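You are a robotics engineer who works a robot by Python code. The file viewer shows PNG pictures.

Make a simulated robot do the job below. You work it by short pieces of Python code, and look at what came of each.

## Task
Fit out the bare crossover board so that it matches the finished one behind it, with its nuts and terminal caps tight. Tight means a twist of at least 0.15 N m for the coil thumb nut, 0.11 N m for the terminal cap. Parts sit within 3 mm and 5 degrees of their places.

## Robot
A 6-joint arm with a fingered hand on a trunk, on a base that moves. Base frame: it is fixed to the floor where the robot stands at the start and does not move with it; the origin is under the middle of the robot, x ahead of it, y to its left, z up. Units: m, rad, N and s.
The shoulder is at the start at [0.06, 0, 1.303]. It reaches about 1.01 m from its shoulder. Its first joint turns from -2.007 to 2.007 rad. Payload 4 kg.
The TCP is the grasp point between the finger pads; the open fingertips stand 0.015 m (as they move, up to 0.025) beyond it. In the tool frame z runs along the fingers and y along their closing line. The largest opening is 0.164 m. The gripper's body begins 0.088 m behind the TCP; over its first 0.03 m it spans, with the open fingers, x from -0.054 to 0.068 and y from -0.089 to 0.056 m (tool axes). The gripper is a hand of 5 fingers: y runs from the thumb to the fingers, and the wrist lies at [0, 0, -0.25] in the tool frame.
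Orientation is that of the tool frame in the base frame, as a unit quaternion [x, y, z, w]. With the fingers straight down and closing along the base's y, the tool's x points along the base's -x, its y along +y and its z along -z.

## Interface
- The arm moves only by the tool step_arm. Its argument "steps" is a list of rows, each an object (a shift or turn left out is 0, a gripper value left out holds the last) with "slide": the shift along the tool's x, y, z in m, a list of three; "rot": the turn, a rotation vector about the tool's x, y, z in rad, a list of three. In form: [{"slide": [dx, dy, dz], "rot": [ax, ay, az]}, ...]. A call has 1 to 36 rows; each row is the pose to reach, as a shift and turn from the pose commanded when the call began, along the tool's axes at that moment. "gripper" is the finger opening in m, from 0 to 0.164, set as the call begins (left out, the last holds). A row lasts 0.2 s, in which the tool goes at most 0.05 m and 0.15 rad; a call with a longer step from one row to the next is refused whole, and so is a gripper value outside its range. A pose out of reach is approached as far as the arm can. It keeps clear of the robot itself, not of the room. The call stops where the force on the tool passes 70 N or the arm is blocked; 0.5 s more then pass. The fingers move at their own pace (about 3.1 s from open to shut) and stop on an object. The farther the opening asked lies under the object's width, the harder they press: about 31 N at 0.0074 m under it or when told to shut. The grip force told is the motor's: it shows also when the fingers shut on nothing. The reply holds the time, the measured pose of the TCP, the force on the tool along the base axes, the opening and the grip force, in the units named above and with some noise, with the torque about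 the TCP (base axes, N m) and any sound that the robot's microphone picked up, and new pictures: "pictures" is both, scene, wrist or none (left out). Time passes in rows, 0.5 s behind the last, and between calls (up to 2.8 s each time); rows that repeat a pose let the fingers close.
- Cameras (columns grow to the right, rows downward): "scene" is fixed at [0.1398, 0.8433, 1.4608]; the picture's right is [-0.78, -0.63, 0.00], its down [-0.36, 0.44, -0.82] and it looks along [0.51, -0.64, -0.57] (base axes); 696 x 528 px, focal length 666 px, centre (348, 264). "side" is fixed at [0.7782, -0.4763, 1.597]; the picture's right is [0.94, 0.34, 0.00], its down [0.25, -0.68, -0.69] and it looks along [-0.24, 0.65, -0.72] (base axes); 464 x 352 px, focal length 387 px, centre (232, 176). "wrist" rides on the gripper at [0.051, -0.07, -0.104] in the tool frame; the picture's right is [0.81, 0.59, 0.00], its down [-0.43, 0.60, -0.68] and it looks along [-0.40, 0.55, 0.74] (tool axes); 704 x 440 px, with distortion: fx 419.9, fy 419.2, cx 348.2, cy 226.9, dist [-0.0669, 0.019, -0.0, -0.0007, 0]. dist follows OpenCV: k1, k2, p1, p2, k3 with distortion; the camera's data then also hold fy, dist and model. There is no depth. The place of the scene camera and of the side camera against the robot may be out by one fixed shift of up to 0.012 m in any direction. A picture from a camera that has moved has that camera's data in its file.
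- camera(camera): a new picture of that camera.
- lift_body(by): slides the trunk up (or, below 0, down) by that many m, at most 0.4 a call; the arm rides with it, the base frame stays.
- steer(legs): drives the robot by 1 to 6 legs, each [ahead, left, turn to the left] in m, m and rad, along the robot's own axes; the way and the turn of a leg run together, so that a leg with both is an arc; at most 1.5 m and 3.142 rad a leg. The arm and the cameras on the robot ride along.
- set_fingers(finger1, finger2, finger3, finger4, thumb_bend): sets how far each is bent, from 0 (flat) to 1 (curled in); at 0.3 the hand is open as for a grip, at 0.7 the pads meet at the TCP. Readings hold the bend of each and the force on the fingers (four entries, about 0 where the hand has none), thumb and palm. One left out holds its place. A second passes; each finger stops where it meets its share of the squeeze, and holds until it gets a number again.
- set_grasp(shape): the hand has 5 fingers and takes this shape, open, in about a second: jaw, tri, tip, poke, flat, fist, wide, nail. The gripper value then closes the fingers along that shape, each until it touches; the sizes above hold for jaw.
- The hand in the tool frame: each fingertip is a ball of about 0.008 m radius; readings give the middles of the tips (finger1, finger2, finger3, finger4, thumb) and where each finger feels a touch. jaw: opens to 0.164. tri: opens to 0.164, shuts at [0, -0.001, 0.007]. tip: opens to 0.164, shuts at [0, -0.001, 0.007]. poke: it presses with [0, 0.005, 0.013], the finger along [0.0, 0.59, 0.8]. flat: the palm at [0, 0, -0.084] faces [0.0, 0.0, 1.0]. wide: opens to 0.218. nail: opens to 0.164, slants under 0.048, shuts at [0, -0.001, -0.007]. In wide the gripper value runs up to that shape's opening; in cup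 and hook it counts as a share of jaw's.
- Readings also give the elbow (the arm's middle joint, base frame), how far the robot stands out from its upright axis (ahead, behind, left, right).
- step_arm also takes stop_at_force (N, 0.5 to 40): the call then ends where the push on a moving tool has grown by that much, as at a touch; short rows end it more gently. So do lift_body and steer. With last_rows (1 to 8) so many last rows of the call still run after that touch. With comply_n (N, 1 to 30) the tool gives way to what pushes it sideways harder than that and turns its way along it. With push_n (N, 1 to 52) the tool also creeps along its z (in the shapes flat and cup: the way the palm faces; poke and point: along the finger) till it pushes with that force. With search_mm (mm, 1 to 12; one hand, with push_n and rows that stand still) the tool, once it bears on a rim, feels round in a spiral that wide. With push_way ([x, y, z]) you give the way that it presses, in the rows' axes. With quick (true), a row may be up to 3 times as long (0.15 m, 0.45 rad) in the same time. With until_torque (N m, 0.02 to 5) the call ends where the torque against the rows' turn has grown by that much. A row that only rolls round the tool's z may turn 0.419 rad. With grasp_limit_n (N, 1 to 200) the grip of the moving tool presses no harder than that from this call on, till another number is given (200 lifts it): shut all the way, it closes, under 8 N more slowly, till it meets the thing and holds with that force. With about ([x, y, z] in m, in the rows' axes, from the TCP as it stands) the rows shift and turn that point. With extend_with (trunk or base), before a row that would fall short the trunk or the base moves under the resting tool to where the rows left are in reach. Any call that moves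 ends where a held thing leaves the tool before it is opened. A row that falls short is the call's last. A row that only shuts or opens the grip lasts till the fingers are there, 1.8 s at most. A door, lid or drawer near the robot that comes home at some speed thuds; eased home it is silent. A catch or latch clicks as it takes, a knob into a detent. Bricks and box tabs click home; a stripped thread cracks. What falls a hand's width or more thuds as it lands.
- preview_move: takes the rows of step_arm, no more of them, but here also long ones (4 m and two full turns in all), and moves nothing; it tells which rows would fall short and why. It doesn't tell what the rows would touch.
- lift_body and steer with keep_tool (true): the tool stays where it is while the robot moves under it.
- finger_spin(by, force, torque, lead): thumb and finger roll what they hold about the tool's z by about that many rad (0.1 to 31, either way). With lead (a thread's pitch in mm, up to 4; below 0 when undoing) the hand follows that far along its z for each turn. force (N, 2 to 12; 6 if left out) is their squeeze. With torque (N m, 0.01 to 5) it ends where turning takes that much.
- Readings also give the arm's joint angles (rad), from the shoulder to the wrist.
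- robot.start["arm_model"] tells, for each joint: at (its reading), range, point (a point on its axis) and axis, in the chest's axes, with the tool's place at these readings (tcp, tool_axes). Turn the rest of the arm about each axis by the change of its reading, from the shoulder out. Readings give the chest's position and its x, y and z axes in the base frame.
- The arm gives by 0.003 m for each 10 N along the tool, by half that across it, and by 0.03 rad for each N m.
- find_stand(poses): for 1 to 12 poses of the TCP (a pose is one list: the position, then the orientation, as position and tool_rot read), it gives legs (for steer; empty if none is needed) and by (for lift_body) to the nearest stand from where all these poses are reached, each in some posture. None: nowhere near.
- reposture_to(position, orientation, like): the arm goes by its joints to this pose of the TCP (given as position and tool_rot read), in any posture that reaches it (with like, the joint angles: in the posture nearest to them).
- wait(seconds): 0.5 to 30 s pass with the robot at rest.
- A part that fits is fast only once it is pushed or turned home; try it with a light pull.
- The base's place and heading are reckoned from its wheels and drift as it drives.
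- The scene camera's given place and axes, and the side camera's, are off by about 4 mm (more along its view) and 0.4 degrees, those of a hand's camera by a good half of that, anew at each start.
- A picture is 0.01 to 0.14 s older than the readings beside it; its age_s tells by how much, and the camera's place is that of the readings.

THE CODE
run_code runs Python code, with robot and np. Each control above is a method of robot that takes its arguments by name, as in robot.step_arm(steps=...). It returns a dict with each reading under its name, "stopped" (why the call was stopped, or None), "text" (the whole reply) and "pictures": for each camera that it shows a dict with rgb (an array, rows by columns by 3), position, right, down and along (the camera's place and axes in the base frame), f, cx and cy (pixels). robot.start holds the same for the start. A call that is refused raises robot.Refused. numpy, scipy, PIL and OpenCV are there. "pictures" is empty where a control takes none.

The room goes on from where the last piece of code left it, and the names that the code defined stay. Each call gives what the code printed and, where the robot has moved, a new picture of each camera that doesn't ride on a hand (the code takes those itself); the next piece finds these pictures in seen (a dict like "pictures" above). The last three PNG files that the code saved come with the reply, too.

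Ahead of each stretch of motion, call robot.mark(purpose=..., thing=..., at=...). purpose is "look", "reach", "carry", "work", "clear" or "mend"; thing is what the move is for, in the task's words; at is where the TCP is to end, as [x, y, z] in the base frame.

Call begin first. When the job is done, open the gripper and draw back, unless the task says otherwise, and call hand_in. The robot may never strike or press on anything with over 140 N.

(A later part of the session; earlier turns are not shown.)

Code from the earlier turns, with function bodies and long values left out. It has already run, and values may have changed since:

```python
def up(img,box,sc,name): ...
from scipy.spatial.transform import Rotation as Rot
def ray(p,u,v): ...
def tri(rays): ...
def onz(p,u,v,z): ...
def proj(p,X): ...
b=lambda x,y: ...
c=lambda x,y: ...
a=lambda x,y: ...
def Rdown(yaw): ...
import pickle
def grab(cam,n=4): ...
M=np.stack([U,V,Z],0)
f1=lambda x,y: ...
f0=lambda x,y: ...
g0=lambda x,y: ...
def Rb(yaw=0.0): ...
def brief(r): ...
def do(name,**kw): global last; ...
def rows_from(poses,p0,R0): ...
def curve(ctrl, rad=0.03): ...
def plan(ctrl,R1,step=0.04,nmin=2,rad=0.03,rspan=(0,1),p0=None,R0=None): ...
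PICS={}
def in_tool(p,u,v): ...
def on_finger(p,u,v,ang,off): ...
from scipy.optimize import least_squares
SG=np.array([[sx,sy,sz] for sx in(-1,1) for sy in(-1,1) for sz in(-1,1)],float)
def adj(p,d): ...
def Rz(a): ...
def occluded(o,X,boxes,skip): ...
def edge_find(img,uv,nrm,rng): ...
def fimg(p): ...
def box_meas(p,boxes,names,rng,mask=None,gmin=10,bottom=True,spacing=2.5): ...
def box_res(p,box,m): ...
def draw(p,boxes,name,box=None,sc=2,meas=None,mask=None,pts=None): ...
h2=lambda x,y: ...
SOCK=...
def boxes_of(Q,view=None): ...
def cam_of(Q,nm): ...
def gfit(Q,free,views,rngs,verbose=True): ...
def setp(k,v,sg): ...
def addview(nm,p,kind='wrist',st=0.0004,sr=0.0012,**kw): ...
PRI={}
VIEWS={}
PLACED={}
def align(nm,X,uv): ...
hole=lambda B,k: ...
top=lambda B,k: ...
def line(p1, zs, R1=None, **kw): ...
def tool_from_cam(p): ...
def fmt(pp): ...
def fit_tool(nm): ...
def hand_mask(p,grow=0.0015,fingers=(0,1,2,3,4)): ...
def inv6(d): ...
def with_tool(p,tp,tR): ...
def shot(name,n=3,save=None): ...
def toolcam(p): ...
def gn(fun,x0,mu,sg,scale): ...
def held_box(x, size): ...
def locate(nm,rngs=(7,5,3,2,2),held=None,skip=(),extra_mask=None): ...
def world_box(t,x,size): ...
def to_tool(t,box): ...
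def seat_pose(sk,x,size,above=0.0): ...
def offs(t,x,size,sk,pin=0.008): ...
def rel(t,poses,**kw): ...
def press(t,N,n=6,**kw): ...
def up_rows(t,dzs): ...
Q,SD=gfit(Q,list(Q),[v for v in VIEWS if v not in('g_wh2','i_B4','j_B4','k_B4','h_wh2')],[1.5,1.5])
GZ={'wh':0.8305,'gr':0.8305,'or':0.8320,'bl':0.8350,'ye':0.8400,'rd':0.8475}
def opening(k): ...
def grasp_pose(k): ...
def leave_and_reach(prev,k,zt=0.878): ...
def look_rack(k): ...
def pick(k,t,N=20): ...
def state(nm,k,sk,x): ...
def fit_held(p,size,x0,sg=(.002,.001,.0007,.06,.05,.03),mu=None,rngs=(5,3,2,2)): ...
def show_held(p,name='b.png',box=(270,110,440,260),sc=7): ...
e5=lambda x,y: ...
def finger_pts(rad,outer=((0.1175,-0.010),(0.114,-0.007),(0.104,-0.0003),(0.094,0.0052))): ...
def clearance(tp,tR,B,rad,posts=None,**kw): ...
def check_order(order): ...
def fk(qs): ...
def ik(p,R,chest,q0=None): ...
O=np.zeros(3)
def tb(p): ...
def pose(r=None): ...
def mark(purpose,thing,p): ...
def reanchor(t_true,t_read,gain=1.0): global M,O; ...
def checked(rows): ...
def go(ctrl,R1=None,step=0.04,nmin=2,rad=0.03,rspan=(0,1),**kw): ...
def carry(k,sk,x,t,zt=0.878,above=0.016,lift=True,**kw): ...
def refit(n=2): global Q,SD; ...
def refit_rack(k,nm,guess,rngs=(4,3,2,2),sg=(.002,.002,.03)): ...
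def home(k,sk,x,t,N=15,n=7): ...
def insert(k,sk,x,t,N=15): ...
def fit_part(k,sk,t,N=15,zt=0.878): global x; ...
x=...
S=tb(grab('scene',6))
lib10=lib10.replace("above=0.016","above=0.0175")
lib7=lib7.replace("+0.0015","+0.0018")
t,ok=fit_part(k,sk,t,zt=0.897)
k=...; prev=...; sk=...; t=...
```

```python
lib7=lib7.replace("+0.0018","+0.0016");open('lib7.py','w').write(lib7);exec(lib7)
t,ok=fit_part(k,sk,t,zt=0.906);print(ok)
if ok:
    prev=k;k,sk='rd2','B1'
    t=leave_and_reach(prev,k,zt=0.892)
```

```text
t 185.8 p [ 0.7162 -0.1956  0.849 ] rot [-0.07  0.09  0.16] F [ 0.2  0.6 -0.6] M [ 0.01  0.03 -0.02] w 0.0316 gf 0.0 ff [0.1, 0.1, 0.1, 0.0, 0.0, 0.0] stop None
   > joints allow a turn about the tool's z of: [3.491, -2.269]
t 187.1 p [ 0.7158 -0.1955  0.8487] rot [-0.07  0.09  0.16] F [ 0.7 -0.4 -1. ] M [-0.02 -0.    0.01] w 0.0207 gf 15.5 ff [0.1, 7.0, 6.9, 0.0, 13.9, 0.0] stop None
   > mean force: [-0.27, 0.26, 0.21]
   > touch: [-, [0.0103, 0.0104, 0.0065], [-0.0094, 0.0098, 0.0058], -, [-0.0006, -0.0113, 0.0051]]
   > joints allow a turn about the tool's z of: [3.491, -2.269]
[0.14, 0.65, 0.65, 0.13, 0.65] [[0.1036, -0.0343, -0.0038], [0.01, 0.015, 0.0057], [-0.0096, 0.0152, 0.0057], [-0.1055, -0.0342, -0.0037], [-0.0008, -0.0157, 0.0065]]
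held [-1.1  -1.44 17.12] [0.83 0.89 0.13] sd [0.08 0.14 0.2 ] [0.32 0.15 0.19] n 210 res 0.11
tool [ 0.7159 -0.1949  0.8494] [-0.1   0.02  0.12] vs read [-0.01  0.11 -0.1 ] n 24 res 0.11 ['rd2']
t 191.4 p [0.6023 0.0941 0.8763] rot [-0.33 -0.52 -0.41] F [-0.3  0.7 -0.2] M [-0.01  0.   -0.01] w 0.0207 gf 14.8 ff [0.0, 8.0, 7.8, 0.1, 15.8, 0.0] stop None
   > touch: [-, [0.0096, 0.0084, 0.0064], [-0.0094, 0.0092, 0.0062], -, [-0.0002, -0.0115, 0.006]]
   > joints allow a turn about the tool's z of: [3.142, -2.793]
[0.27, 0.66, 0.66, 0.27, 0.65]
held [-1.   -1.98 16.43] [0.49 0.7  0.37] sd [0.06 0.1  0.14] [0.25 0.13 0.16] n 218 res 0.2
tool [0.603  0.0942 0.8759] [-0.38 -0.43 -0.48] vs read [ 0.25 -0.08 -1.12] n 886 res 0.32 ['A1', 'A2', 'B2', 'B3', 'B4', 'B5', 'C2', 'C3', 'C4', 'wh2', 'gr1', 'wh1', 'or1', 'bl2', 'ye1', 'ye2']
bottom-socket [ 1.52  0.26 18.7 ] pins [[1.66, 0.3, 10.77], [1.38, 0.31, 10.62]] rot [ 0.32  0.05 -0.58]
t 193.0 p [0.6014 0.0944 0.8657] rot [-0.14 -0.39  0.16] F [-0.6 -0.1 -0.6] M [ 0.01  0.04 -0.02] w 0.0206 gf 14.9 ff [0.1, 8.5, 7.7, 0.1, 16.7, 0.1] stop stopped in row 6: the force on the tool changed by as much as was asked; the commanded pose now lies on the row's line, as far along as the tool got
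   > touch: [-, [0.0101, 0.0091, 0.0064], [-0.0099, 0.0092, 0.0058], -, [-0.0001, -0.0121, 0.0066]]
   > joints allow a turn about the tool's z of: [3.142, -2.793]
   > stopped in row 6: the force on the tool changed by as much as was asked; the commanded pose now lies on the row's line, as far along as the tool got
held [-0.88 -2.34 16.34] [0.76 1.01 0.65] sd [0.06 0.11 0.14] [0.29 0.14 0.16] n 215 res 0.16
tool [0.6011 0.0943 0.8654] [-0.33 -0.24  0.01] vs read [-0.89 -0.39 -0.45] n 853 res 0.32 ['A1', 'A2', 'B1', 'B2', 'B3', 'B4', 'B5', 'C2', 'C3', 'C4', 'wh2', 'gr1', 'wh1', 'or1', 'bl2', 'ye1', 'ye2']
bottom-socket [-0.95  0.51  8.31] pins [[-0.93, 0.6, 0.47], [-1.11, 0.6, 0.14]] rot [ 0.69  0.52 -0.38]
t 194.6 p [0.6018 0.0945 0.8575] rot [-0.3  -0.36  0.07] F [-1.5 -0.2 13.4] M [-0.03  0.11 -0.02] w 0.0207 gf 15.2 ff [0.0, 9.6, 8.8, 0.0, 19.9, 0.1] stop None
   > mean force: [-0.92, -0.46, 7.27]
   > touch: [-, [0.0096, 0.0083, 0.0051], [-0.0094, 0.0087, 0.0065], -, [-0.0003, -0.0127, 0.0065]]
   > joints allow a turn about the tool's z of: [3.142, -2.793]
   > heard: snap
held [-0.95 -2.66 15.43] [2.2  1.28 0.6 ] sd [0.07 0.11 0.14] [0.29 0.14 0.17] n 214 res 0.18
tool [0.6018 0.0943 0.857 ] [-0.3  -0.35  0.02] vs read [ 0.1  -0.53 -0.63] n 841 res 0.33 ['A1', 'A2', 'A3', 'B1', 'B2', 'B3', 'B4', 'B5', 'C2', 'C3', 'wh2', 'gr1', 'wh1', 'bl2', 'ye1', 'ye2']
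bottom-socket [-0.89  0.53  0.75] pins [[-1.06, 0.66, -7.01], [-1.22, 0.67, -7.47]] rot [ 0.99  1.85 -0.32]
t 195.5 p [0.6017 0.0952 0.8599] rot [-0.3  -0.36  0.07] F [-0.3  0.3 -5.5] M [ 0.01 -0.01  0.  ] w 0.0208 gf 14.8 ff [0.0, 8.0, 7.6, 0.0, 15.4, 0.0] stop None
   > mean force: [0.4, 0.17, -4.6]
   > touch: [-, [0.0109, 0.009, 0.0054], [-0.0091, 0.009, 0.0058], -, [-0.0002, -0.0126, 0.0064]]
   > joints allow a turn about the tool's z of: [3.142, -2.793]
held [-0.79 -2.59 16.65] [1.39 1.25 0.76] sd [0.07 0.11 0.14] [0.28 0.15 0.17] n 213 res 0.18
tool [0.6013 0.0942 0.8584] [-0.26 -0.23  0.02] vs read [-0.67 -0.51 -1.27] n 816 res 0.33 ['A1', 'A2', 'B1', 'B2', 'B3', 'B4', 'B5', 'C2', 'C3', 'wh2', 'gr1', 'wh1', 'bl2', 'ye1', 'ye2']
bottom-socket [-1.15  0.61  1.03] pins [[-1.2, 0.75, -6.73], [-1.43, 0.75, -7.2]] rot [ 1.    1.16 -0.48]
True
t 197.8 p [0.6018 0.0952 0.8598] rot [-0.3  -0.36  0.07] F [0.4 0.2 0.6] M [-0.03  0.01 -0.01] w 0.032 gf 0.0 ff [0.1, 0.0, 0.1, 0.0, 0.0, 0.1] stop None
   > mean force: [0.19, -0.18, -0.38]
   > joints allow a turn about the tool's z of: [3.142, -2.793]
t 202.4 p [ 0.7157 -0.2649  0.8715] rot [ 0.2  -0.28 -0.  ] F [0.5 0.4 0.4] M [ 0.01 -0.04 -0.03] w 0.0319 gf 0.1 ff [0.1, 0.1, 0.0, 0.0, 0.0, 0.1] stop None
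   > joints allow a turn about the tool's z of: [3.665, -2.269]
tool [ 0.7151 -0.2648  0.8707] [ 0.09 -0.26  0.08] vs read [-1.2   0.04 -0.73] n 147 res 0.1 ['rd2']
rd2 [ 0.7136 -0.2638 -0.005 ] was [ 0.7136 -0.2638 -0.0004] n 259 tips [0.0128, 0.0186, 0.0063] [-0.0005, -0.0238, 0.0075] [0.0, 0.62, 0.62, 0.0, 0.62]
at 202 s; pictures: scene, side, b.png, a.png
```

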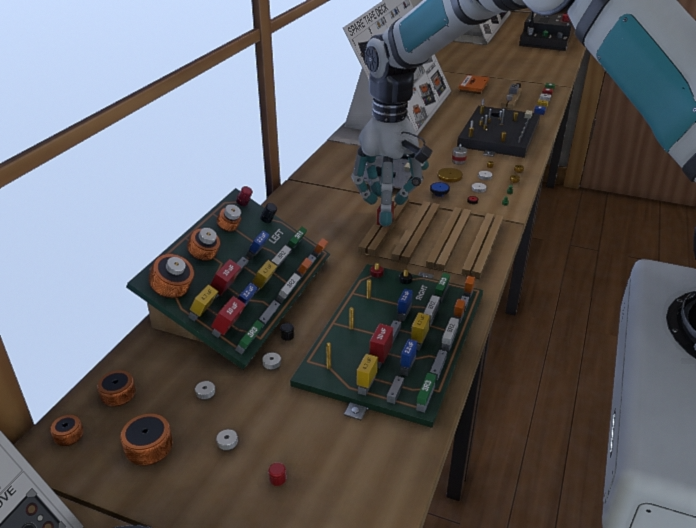

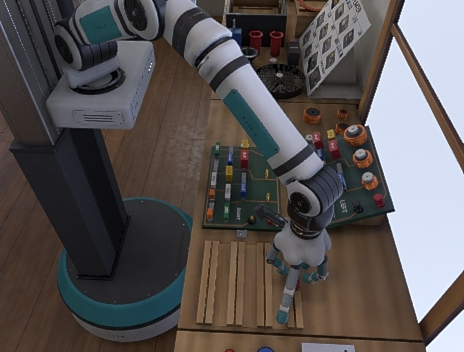

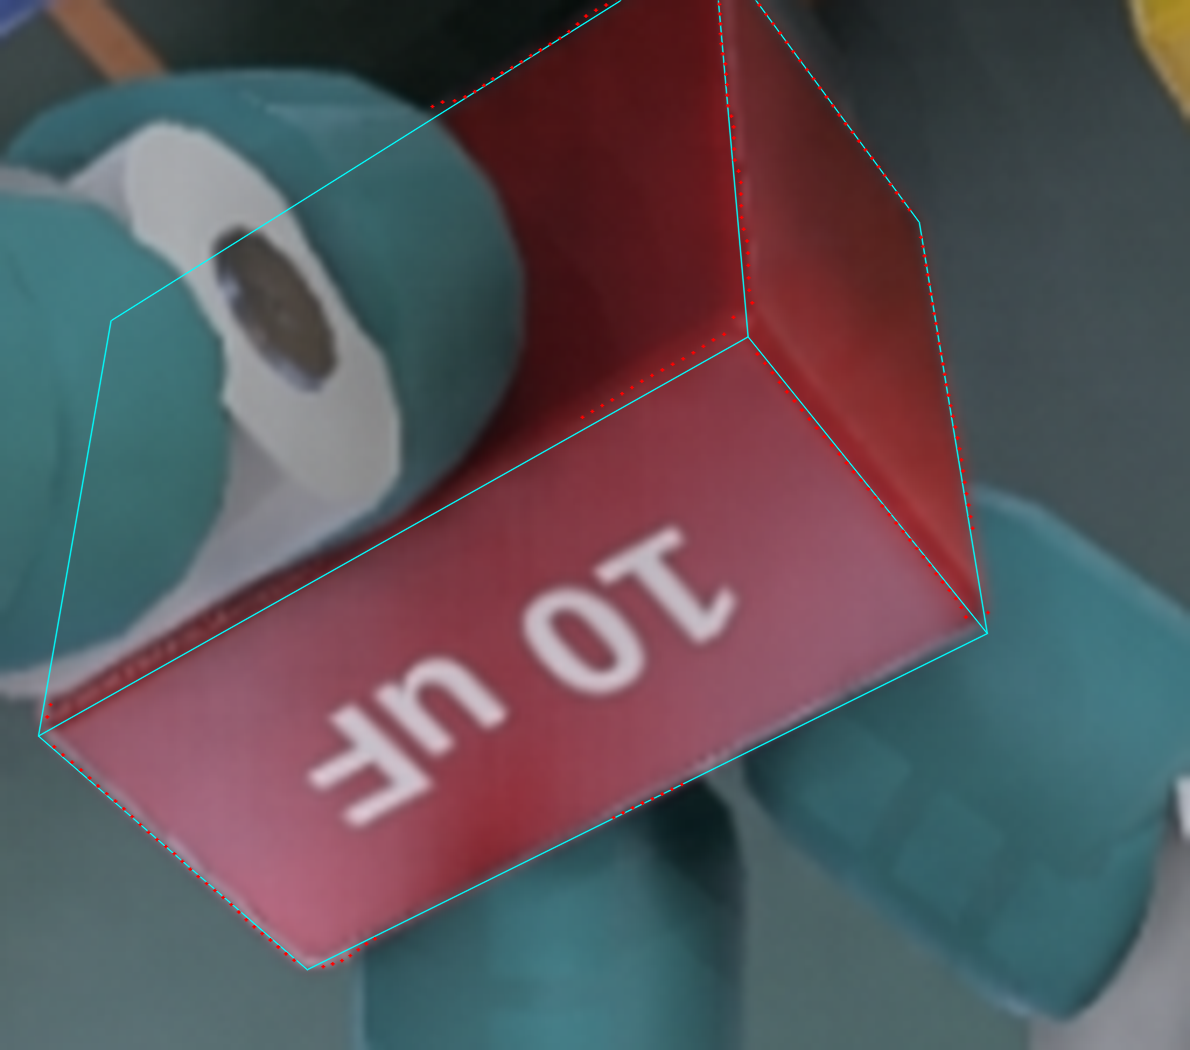

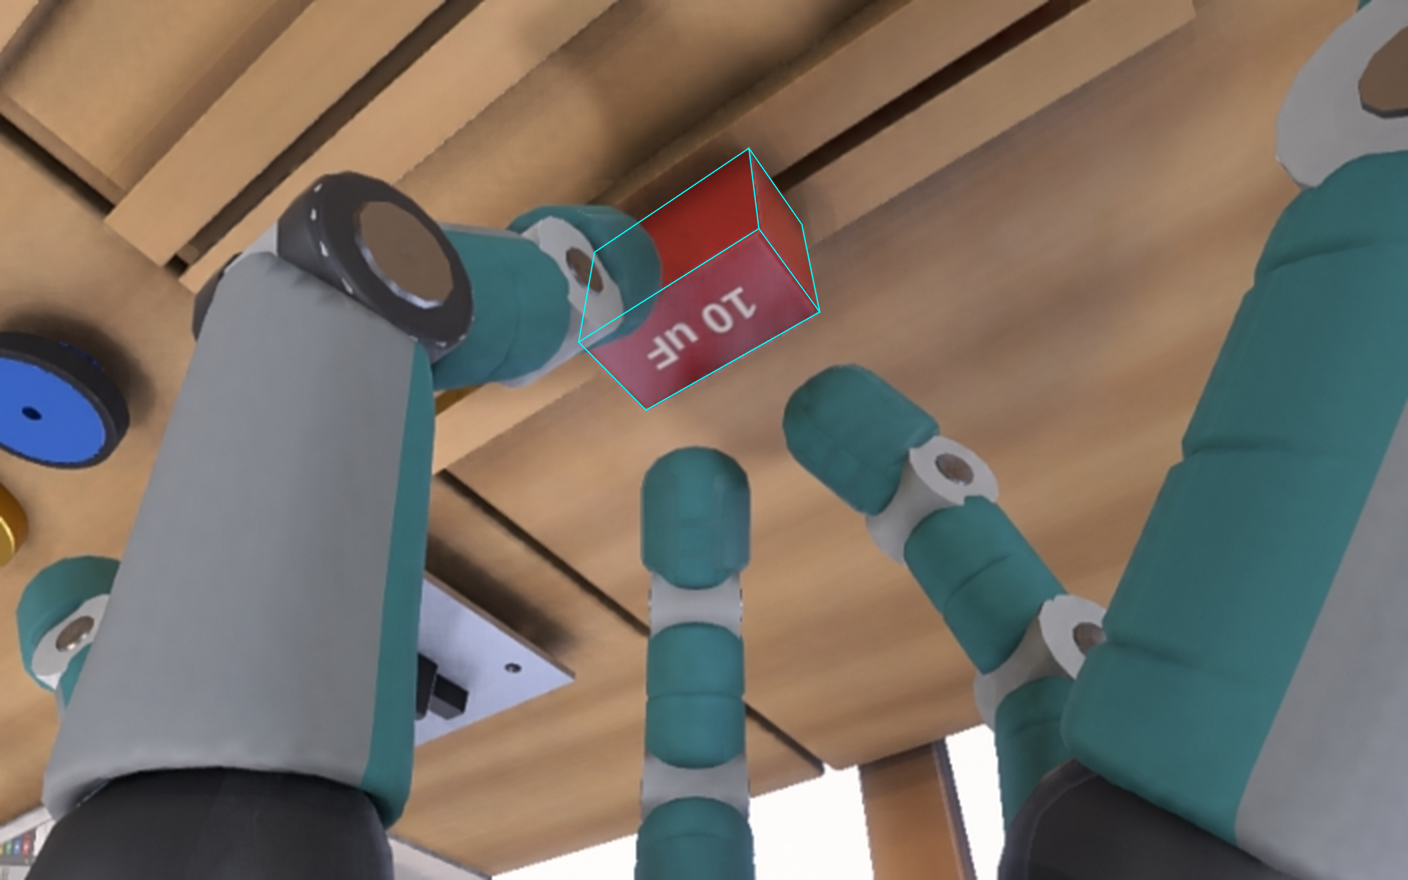

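```python
S1=tb(grab('scene',8))
GZ['rd']=0.8502
t,ok=fit_part(k,sk,t,zt=0.913);print(ok)
```

```text
t 203.9 p [ 0.7157 -0.2635  0.8496] rot [ 0.09  0.07 -0.25] F [ 0.3  0.5 -0.1] M [0.02 0.03 0.02] w 0.0319 gf 0.1 ff [0.1, 0.1, 0.0, 0.1, 0.1, 0.1] stop None
   > joints allow a turn about the tool's z of: [3.665, -2.269]
t 205.2 p [ 0.7157 -0.2635  0.8497] rot [ 0.09  0.07 -0.25] F [ 0.2  0.6 -0.5] M [-0.01  0.03 -0.02] w 0.0217 gf 15.5 ff [0.1, 7.1, 6.9, 0.0, 14.0, 0.0] stop None
   > mean force: [0.08, 0.09, 0.17]
   > touch: [-, [0.0097, 0.0097, 0.0054], [-0.01, 0.0092, 0.0053], -, [0.0006, -0.0118, 0.0059]]
   > joints allow a turn about the tool's z of: [3.665, -2.269]
[0.12, 0.66, 0.66, 0.13, 0.65] [[0.1064, -0.0348, -0.0054], [0.0102, 0.0149, 0.0059], [-0.0098, 0.0152, 0.0067], [-0.1056, -0.0345, -0.0032], [-0.0004, -0.0173, 0.0063]]
held [-0.31 -2.09 17.86] [1.3  0.93 0.31] sd [0.08 0.12 0.16] [0.28 0.16 0.19] n 218 res 0.16
nothing to locate by
t 210.5 p [0.5629 0.1494 0.8776] rot [-0.23 -0.46 -0.25] F [ 0.2  0.5 -0.1] M [-0.    0.02 -0.01] w 0.0206 gf 15.0 ff [0.0, 7.7, 7.8, 0.0, 15.4, 0.0] stop None
   > touch: [-, [0.0093, 0.0081, 0.0064], [-0.0094, 0.008, 0.0056], -, [-0.0002, -0.013, 0.0055]]
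   > joints allow a turn about the tool's z of: [2.967, -2.967]
[0.27, 0.66, 0.66, 0.27, 0.65]
held [ 0.27 -3.22 16.85] [-0.45 -0.28  0.56] sd [0.06 0.09 0.13] [0.22 0.12 0.14] n 223 res 0.14
tool [0.5621 0.1489 0.8768] [-0.08 -0.45 -0.22] vs read [-0.87 -0.37 -0.72] n 688 res 0.19 ['A1', 'A2', 'A3', 'B1', 'B5', 'C1', 'C2', 'C3', 'C4', 'C5', 'gr1', 'gr2', 'wh1', 'or1', 'bl2', 'ye1', 'rd1']
bottom-socket [-0.63  0.9  19.15] pins [[-0.38, 0.85, 11.07], [-0.63, 0.86, 11.24]] rot [-0.36 -0.9  -0.53]
t 211.9 p [0.5628 0.1481 0.8685] rot [-0.3   0.21  0.32] F [-0.3  1.7  0.6] M [ 0.03  0.06 -0.04] w 0.0207 gf 15.1 ff [0.0, 8.0, 7.5, 0.0, 16.5, 0.0] stop stopped in row 4: the force on the tool changed by as much as was asked; the commanded pose now lies on the row's line, as far along as the tool got
   > touch: [-, [0.0096, 0.0075, 0.0063], [-0.0101, 0.0085, 0.0062], -, [-0.0005, -0.0126, 0.006]]
   > joints allow a turn about the tool's z of: [2.967, -2.967]
   > stopped in row 4: the force on the tool changed by as much as was asked; the commanded pose now lies on the row's line, as far along as the tool got
held [ 0.59 -3.64 16.8 ] [0.58 0.69 0.96] sd [0.06 0.09 0.13] [0.21 0.12 0.14] n 225 res 0.12
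tool [0.563  0.1471 0.8681] [-0.22  0.2   0.26] vs read [ 0.05 -0.74 -0.77] n 701 res 0.19 ['A1', 'A2', 'A3', 'B1', 'B5', 'C1', 'C2', 'C3', 'C4', 'gr1', 'gr2', 'wh1', 'or1', 'bl2', 'ye1', 'rd1']
bottom-socket [-0.82 -0.38 10.52] pins [[-0.83, -0.31, 2.63], [-1.04, -0.31, 2.42]] rot [ 0.46  0.78 -0.44]
NOT ENTERED
False
at 212 s; pictures: scene, side, a.png, b.png
```

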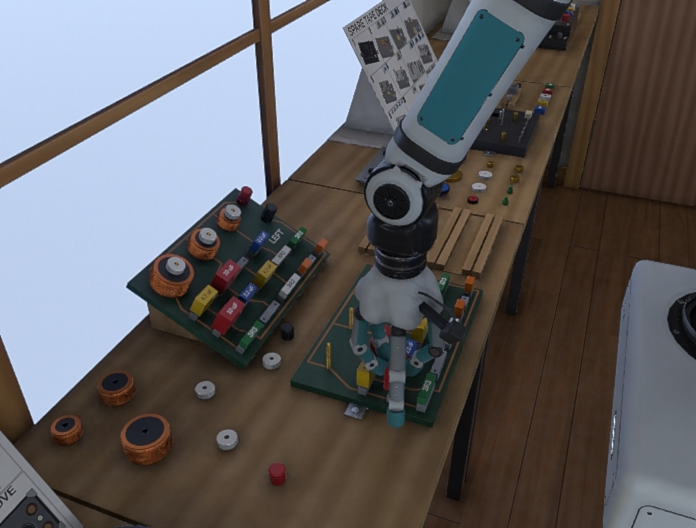

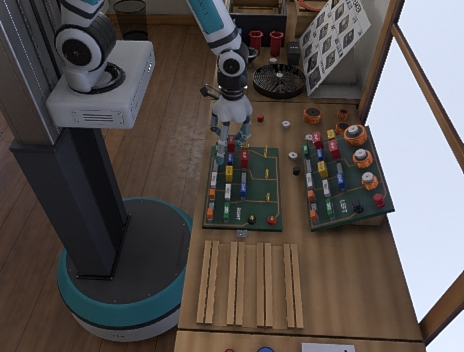

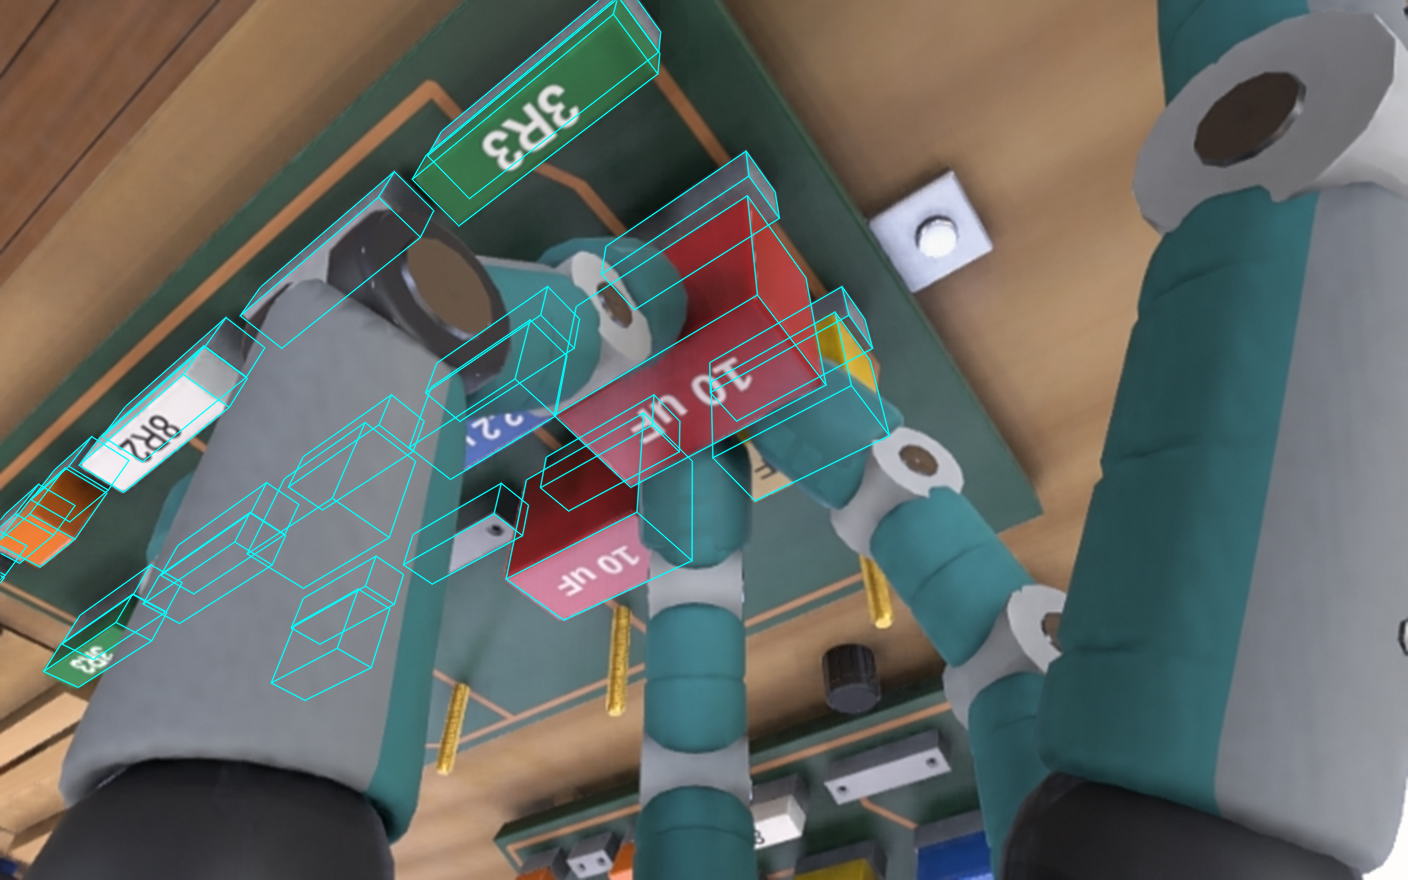

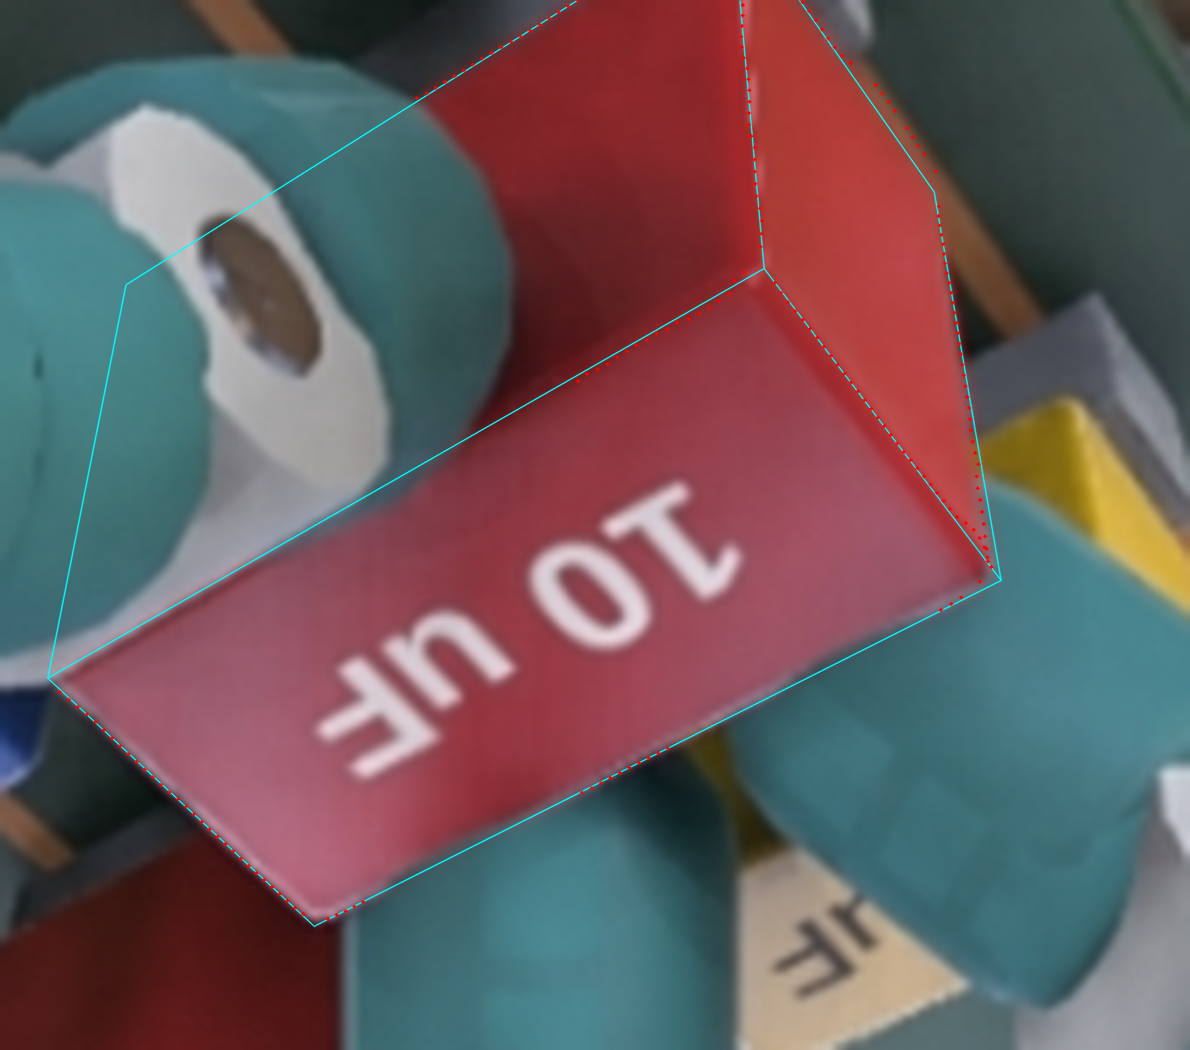

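```python
way=t[1].T@np.array([0,0,-1.]);sl=[float(v) for v in t[1].T@np.array([0,0.0007,0])]
r=do('step_arm',steps=[{'slide':sl}]*5,push_n=9,push_way=[float(v) for v in way])
x,t,o=state('j',k,sk,x);show_held(PICS['j'])
if o[2]<0.008:
    x,t,ok=home(k,sk,x,t,15,6);print(ok)
```

```text
t 213.0 p [0.5639 0.1482 0.866 ] rot [-0.32  0.05  0.32] F [-2.5  0.4  4.8] M [0.02 0.06 0.02] w 0.0204 gf 15.7 ff [0.1, 8.3, 8.8, 0.0, 18.5, 0.1] stop None
   > mean force: [-1.2, 0.13, 3.83]
   > touch: [-, [0.0103, 0.0085, 0.0062], [-0.0107, 0.0076, 0.006], -, [0.0001, -0.0131, 0.0055]]
   > joints allow a turn about the tool's z of: [2.967, -2.967]
held [ 0.45 -3.84 16.39] [0.87 0.31 0.86] sd [0.06 0.09 0.13] [0.22 0.12 0.15] n 225 res 0.18
tool [0.5633 0.148  0.8644] [-0.23  0.13  0.29] vs read [-0.54 -0.09 -0.89] n 680 res 0.18 ['A1', 'A2', 'A3', 'B1', 'B5', 'C1', 'C2', 'C3', 'C4', 'gr1', 'gr2', 'wh1', 'or1', 'bl2', 'ye1', 'rd1']
bottom-socket [-0.79  0.28  7.29] pins [[-0.85, 0.29, -0.69], [-1.0, 0.29, -0.73]] rot [ 0.08  1.   -0.31]
t 214.6 p [0.5633 0.1481 0.8601] rot [-0.32  0.05  0.32] F [-1.9  2.1 11.4] M [ 0.05  0.06 -0.04] w 0.0207 gf 14.9 ff [0.0, 8.7, 9.3, 0.0, 20.1, 0.0] stop None
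   > mean force: [-1.68, 0.44, 8.27]
   > touch: [-, [0.0097, 0.0084, 0.0066], [-0.0092, 0.0081, 0.006], -, [0.0, -0.0128, 0.0063]]
   > joints allow a turn about the tool's z of: [2.967, -2.967]
   > heard: snap
held [ 0.53 -4.17 15.81] [ 1.65 -0.08  0.88] sd [0.05 0.09 0.13] [0.23 0.11 0.15] n 226 res 0.19
tool [0.5632 0.1481 0.8582] [-0.27  0.11  0.3 ] vs read [ 0.32 -0.52 -1.18] n 652 res 0.18 ['A1', 'A2', 'B1', 'B5', 'C1', 'C2', 'C3', 'C4', 'gr1', 'gr2', 'wh1', 'or1', 'bl2', 'ye1', 'rd1']
bottom-socket [-1.46  0.28  1.68] pins [[-1.63, 0.23, -6.4], [-1.79, 0.23, -6.22]] rot [-0.35  1.76 -0.33]
t 215.5 p [0.5631 0.1483 0.8604] rot [-0.3   0.21  0.32] F [-1.3  2.  -5. ] M [0.01 0.02 0.  ] w 0.0205 gf 14.7 ff [0.0, 7.4, 8.0, 0.1, 16.6, 0.0] stop None
   > mean force: [-1.26, 1.26, -4.83]
   > touch: [-, [0.0098, 0.008, 0.0063], [-0.0099, 0.0083, 0.0063], -, [0.0002, -0.0132, 0.0054]]
   > joints allow a turn about the tool's z of: [2.967, -2.967]
held [ 0.72 -4.26 16.86] [1.52 0.14 0.95] sd [0.05 0.09 0.13] [0.23 0.12 0.15] n 224 res 0.17
tool [0.5648 0.1473 0.8585] [-0.44  0.41 -0.21] vs read [ 0.87 -1.08 -1.79] n 638 res 0.62 ['A1', 'A2', 'B1', 'B5', 'C1', 'C2', 'C3', 'C4', 'gr1', 'gr2', 'wh1', 'or1', 'bl2', 'ye1', 'rd1']
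bottom-socket [-0.06 -0.28  0.89] pins [[-0.11, -0.33, -7.18], [-0.54, -0.32, -7.03]] rot [-0.29  1.92 -0.9 ]
True
at 216 s; pictures: scene, side, b.png
```

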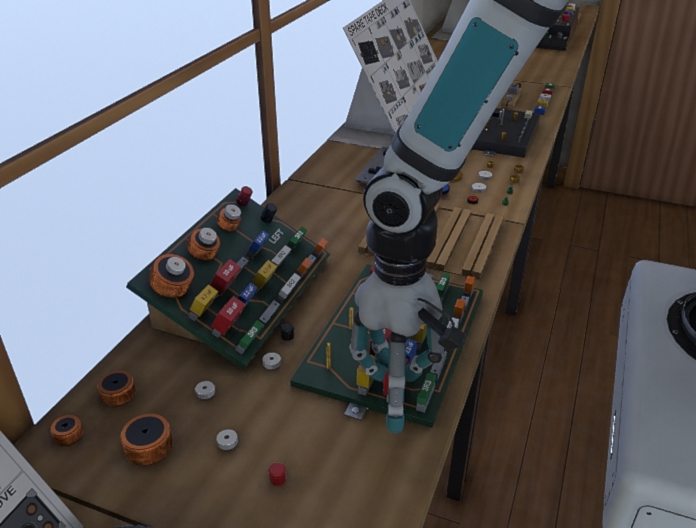

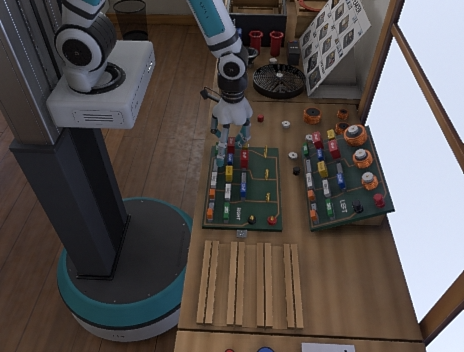

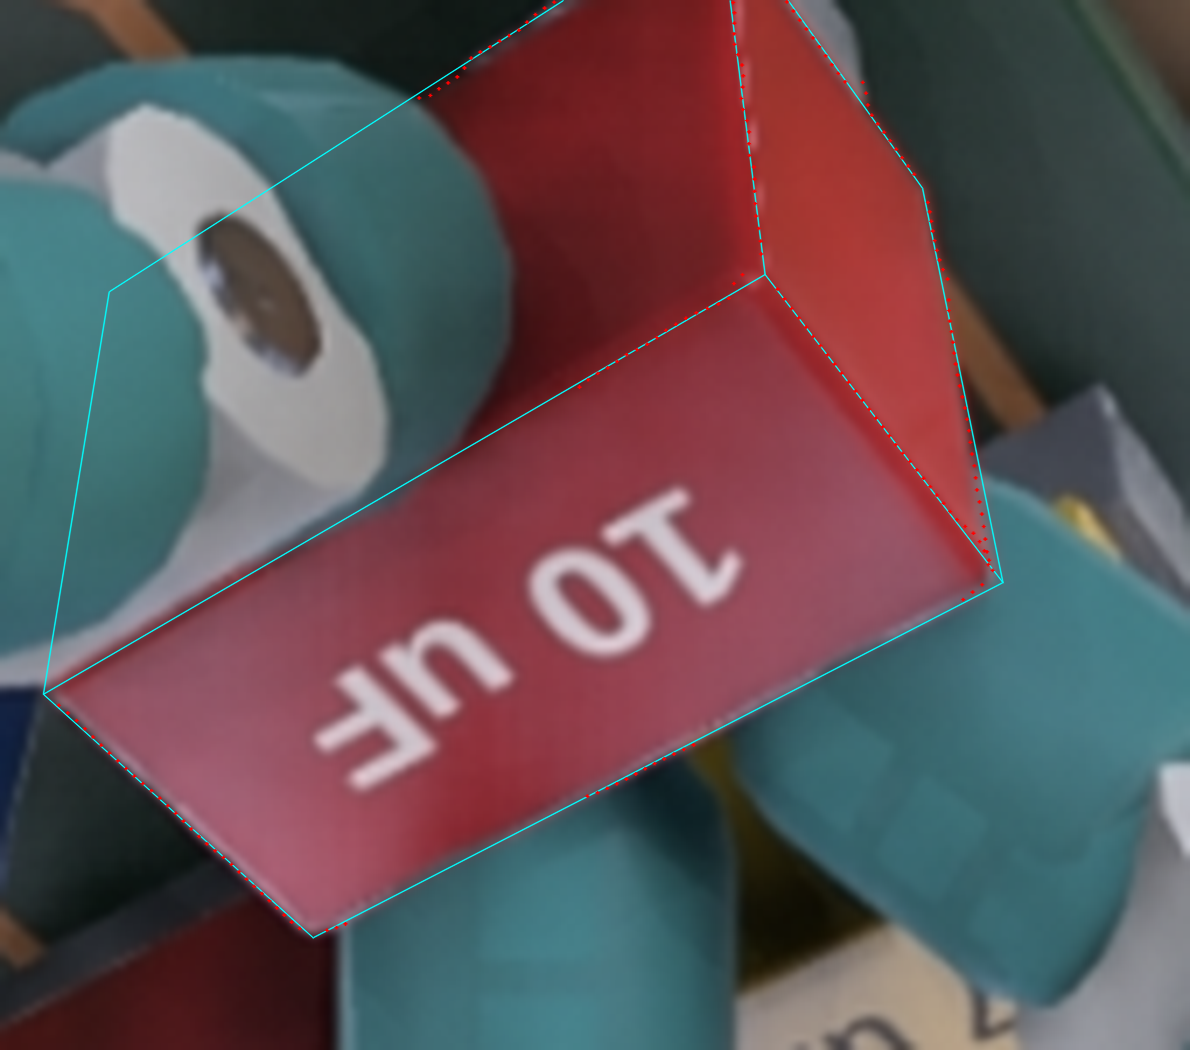

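```python
def save_state():
    pickle.dump(dict(Q=Q,PRI=PRI,PLACED=PLACED,M=M,O=O),open('state.pk','wb'))
save_state()
FIN={'A1':'ye','A2':'rd','A4':'bl','B1':'rd','B2':'bl','B3':'ye','B4':'wh','B5':'gr','C1':'gr','C3':'wh','C4':'or','C6':'or'}
print(onz(cam_of(Q,'s_C1'),*h2(783,62),0.8126),onz(cam_of(Q,'s_B5'),*h2(342,140),0.8126),onz(cam_of(Q,'s_B1'),*h2(1043,513),0.8126),onz(cam_of(Q,'h_bl1'),*h2(1116,233),0.8126))
def fin_boxes(y):
    R=Rz(y[4])@Rot.from_rotvec([0,-y[3],0]).as_matrix();B={};w,h=Q['sockwh']
    for k,tp_ in SOCK.items():
        loc=np.array([Q['rows']['ABC'.index(k[0])],Q['sv_'+k][0],-h/2]);B['f'+k]=(y[:3]+R@loc,R,np.array([w,Q['sockl']['sml'.index(tp_)],h])/2)
        if k in FIN:
            sz_=Q['size_'+FIN[k]];B['fp'+k]=(y[:3]+R@(loc+[0,0,h/2+sz_[2]/2+0.0002]),R,sz_/2)
    B['fboard']=(y[:3]+R@np.array([0.04,0.0305,-h-0.005]),R,np.array([0.1,0.15,0.005]))
    return B
# initial pose from picked tops in w1 and the scene picture
pw1=cam_of(Q,'w1');ps0=cam_of(Q,'s0')
pk1={'fpB5':(498,376),'fpB4':(590,459),'fpC3':(695,451),'fpC6':(547,300),'fpC4':(634,388),'fpB3':(675,537),'fpB1':(793,644),'fpC1':(815,571),'fpA4':(548,531)}
pk2={'fpA1':(480,622),'fpA2':(590,502),'fpB1':(610,690),'fpC1':(712,808),'fpC3':(902,566),'fpB5':(942,322),'fpC6':(1063,362),'fpA4':(757,338)}
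f=lambda y:np.r_[(proj(pw1,np.array([top(fin_boxes(y),k_) for k_ in pk1]))-np.array([h2(*v) for v in pk1.values()])).ravel(),(proj(ps0,np.array([top(fin_boxes(y),k_) for k_ in pk2]))-np.array([a(*v) for v in pk2.values()])).ravel()]
r_=least_squares(f,[0.81,0,0.85,0.47,0],x_scale=1e-3);yf=r_.x;print(yf,np.abs(r_.fun).mean())
vs=['w1','s0','s_B1','s_B2','s_A4','s_A1','s_A2','s_B3']
for rng in(3,2,1.5):
    B=fin_boxes(yf);ms={}
    for nm in vs:
        pc=cam_of(Q,nm);B2=dict(B);B2.update(boxes_of(Q,VIEWS[nm]));ms[nm]=(pc,box_meas(pc,B2,[k_ for k_ in B if k_!='fboard'],rng,VIEWS[nm]['mask']))
    def f(y):
        B=fin_boxes(y);return np.concatenate([box_res(pc,B[k_],m) for pc,mm in ms.values() for k_,m in mm.items()])
    yf,sd,res=gn(f,yf,yf.copy(),np.array([.01]*3+[.05,.05]),0.25*rng)
print(yf,np.degrees(yf[3:]),sd,len(res),np.median(np.abs(res)))
FB=fin_boxes(yf);c_,R_,hs=FB['fboard'];print(c_+(SG*hs)@R_.T)
draw(pw1,FB,'a.png',box=(140,90,520,400),sc=3.5);draw(cam_of(Q,'s_B1'),FB,'b.png',box=(200,270,560,440),sc=3.5);draw(ps0,FB,'c.png',box=(110,170,350,380),sc=5)
```

```text
[0.4973 0.1791 0.8126] [ 0.4994 -0.1198  0.8126] [0.6976 0.1771 0.8126] [ 0.6971 -0.1216  0.8126]
[ 0.8123 -0.002   0.8552  0.5029 -0.0031] 0.7896915736912893
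[ 0.8115 -0.0011  0.8549  0.4794 -0.0026] [27.4695 -0.1481] [0.0001 0.0001 0.0001 0.0024 0.0008] 1722 0.2799164783779686
[[ 0.7681 -0.1205  0.8079]
 [ 0.7634 -0.1204  0.8168]
 [ 0.7688  0.1795  0.8079]
 [ 0.7642  0.1796  0.8168]
 [ 0.9455 -0.1209  0.9002]
 [ 0.9409 -0.1209  0.909 ]
 [ 0.9463  0.1791  0.9002]
 [ 0.9417  0.1791  0.909 ]]
at 216 s; pictures: a.png, b.png, c.png
```

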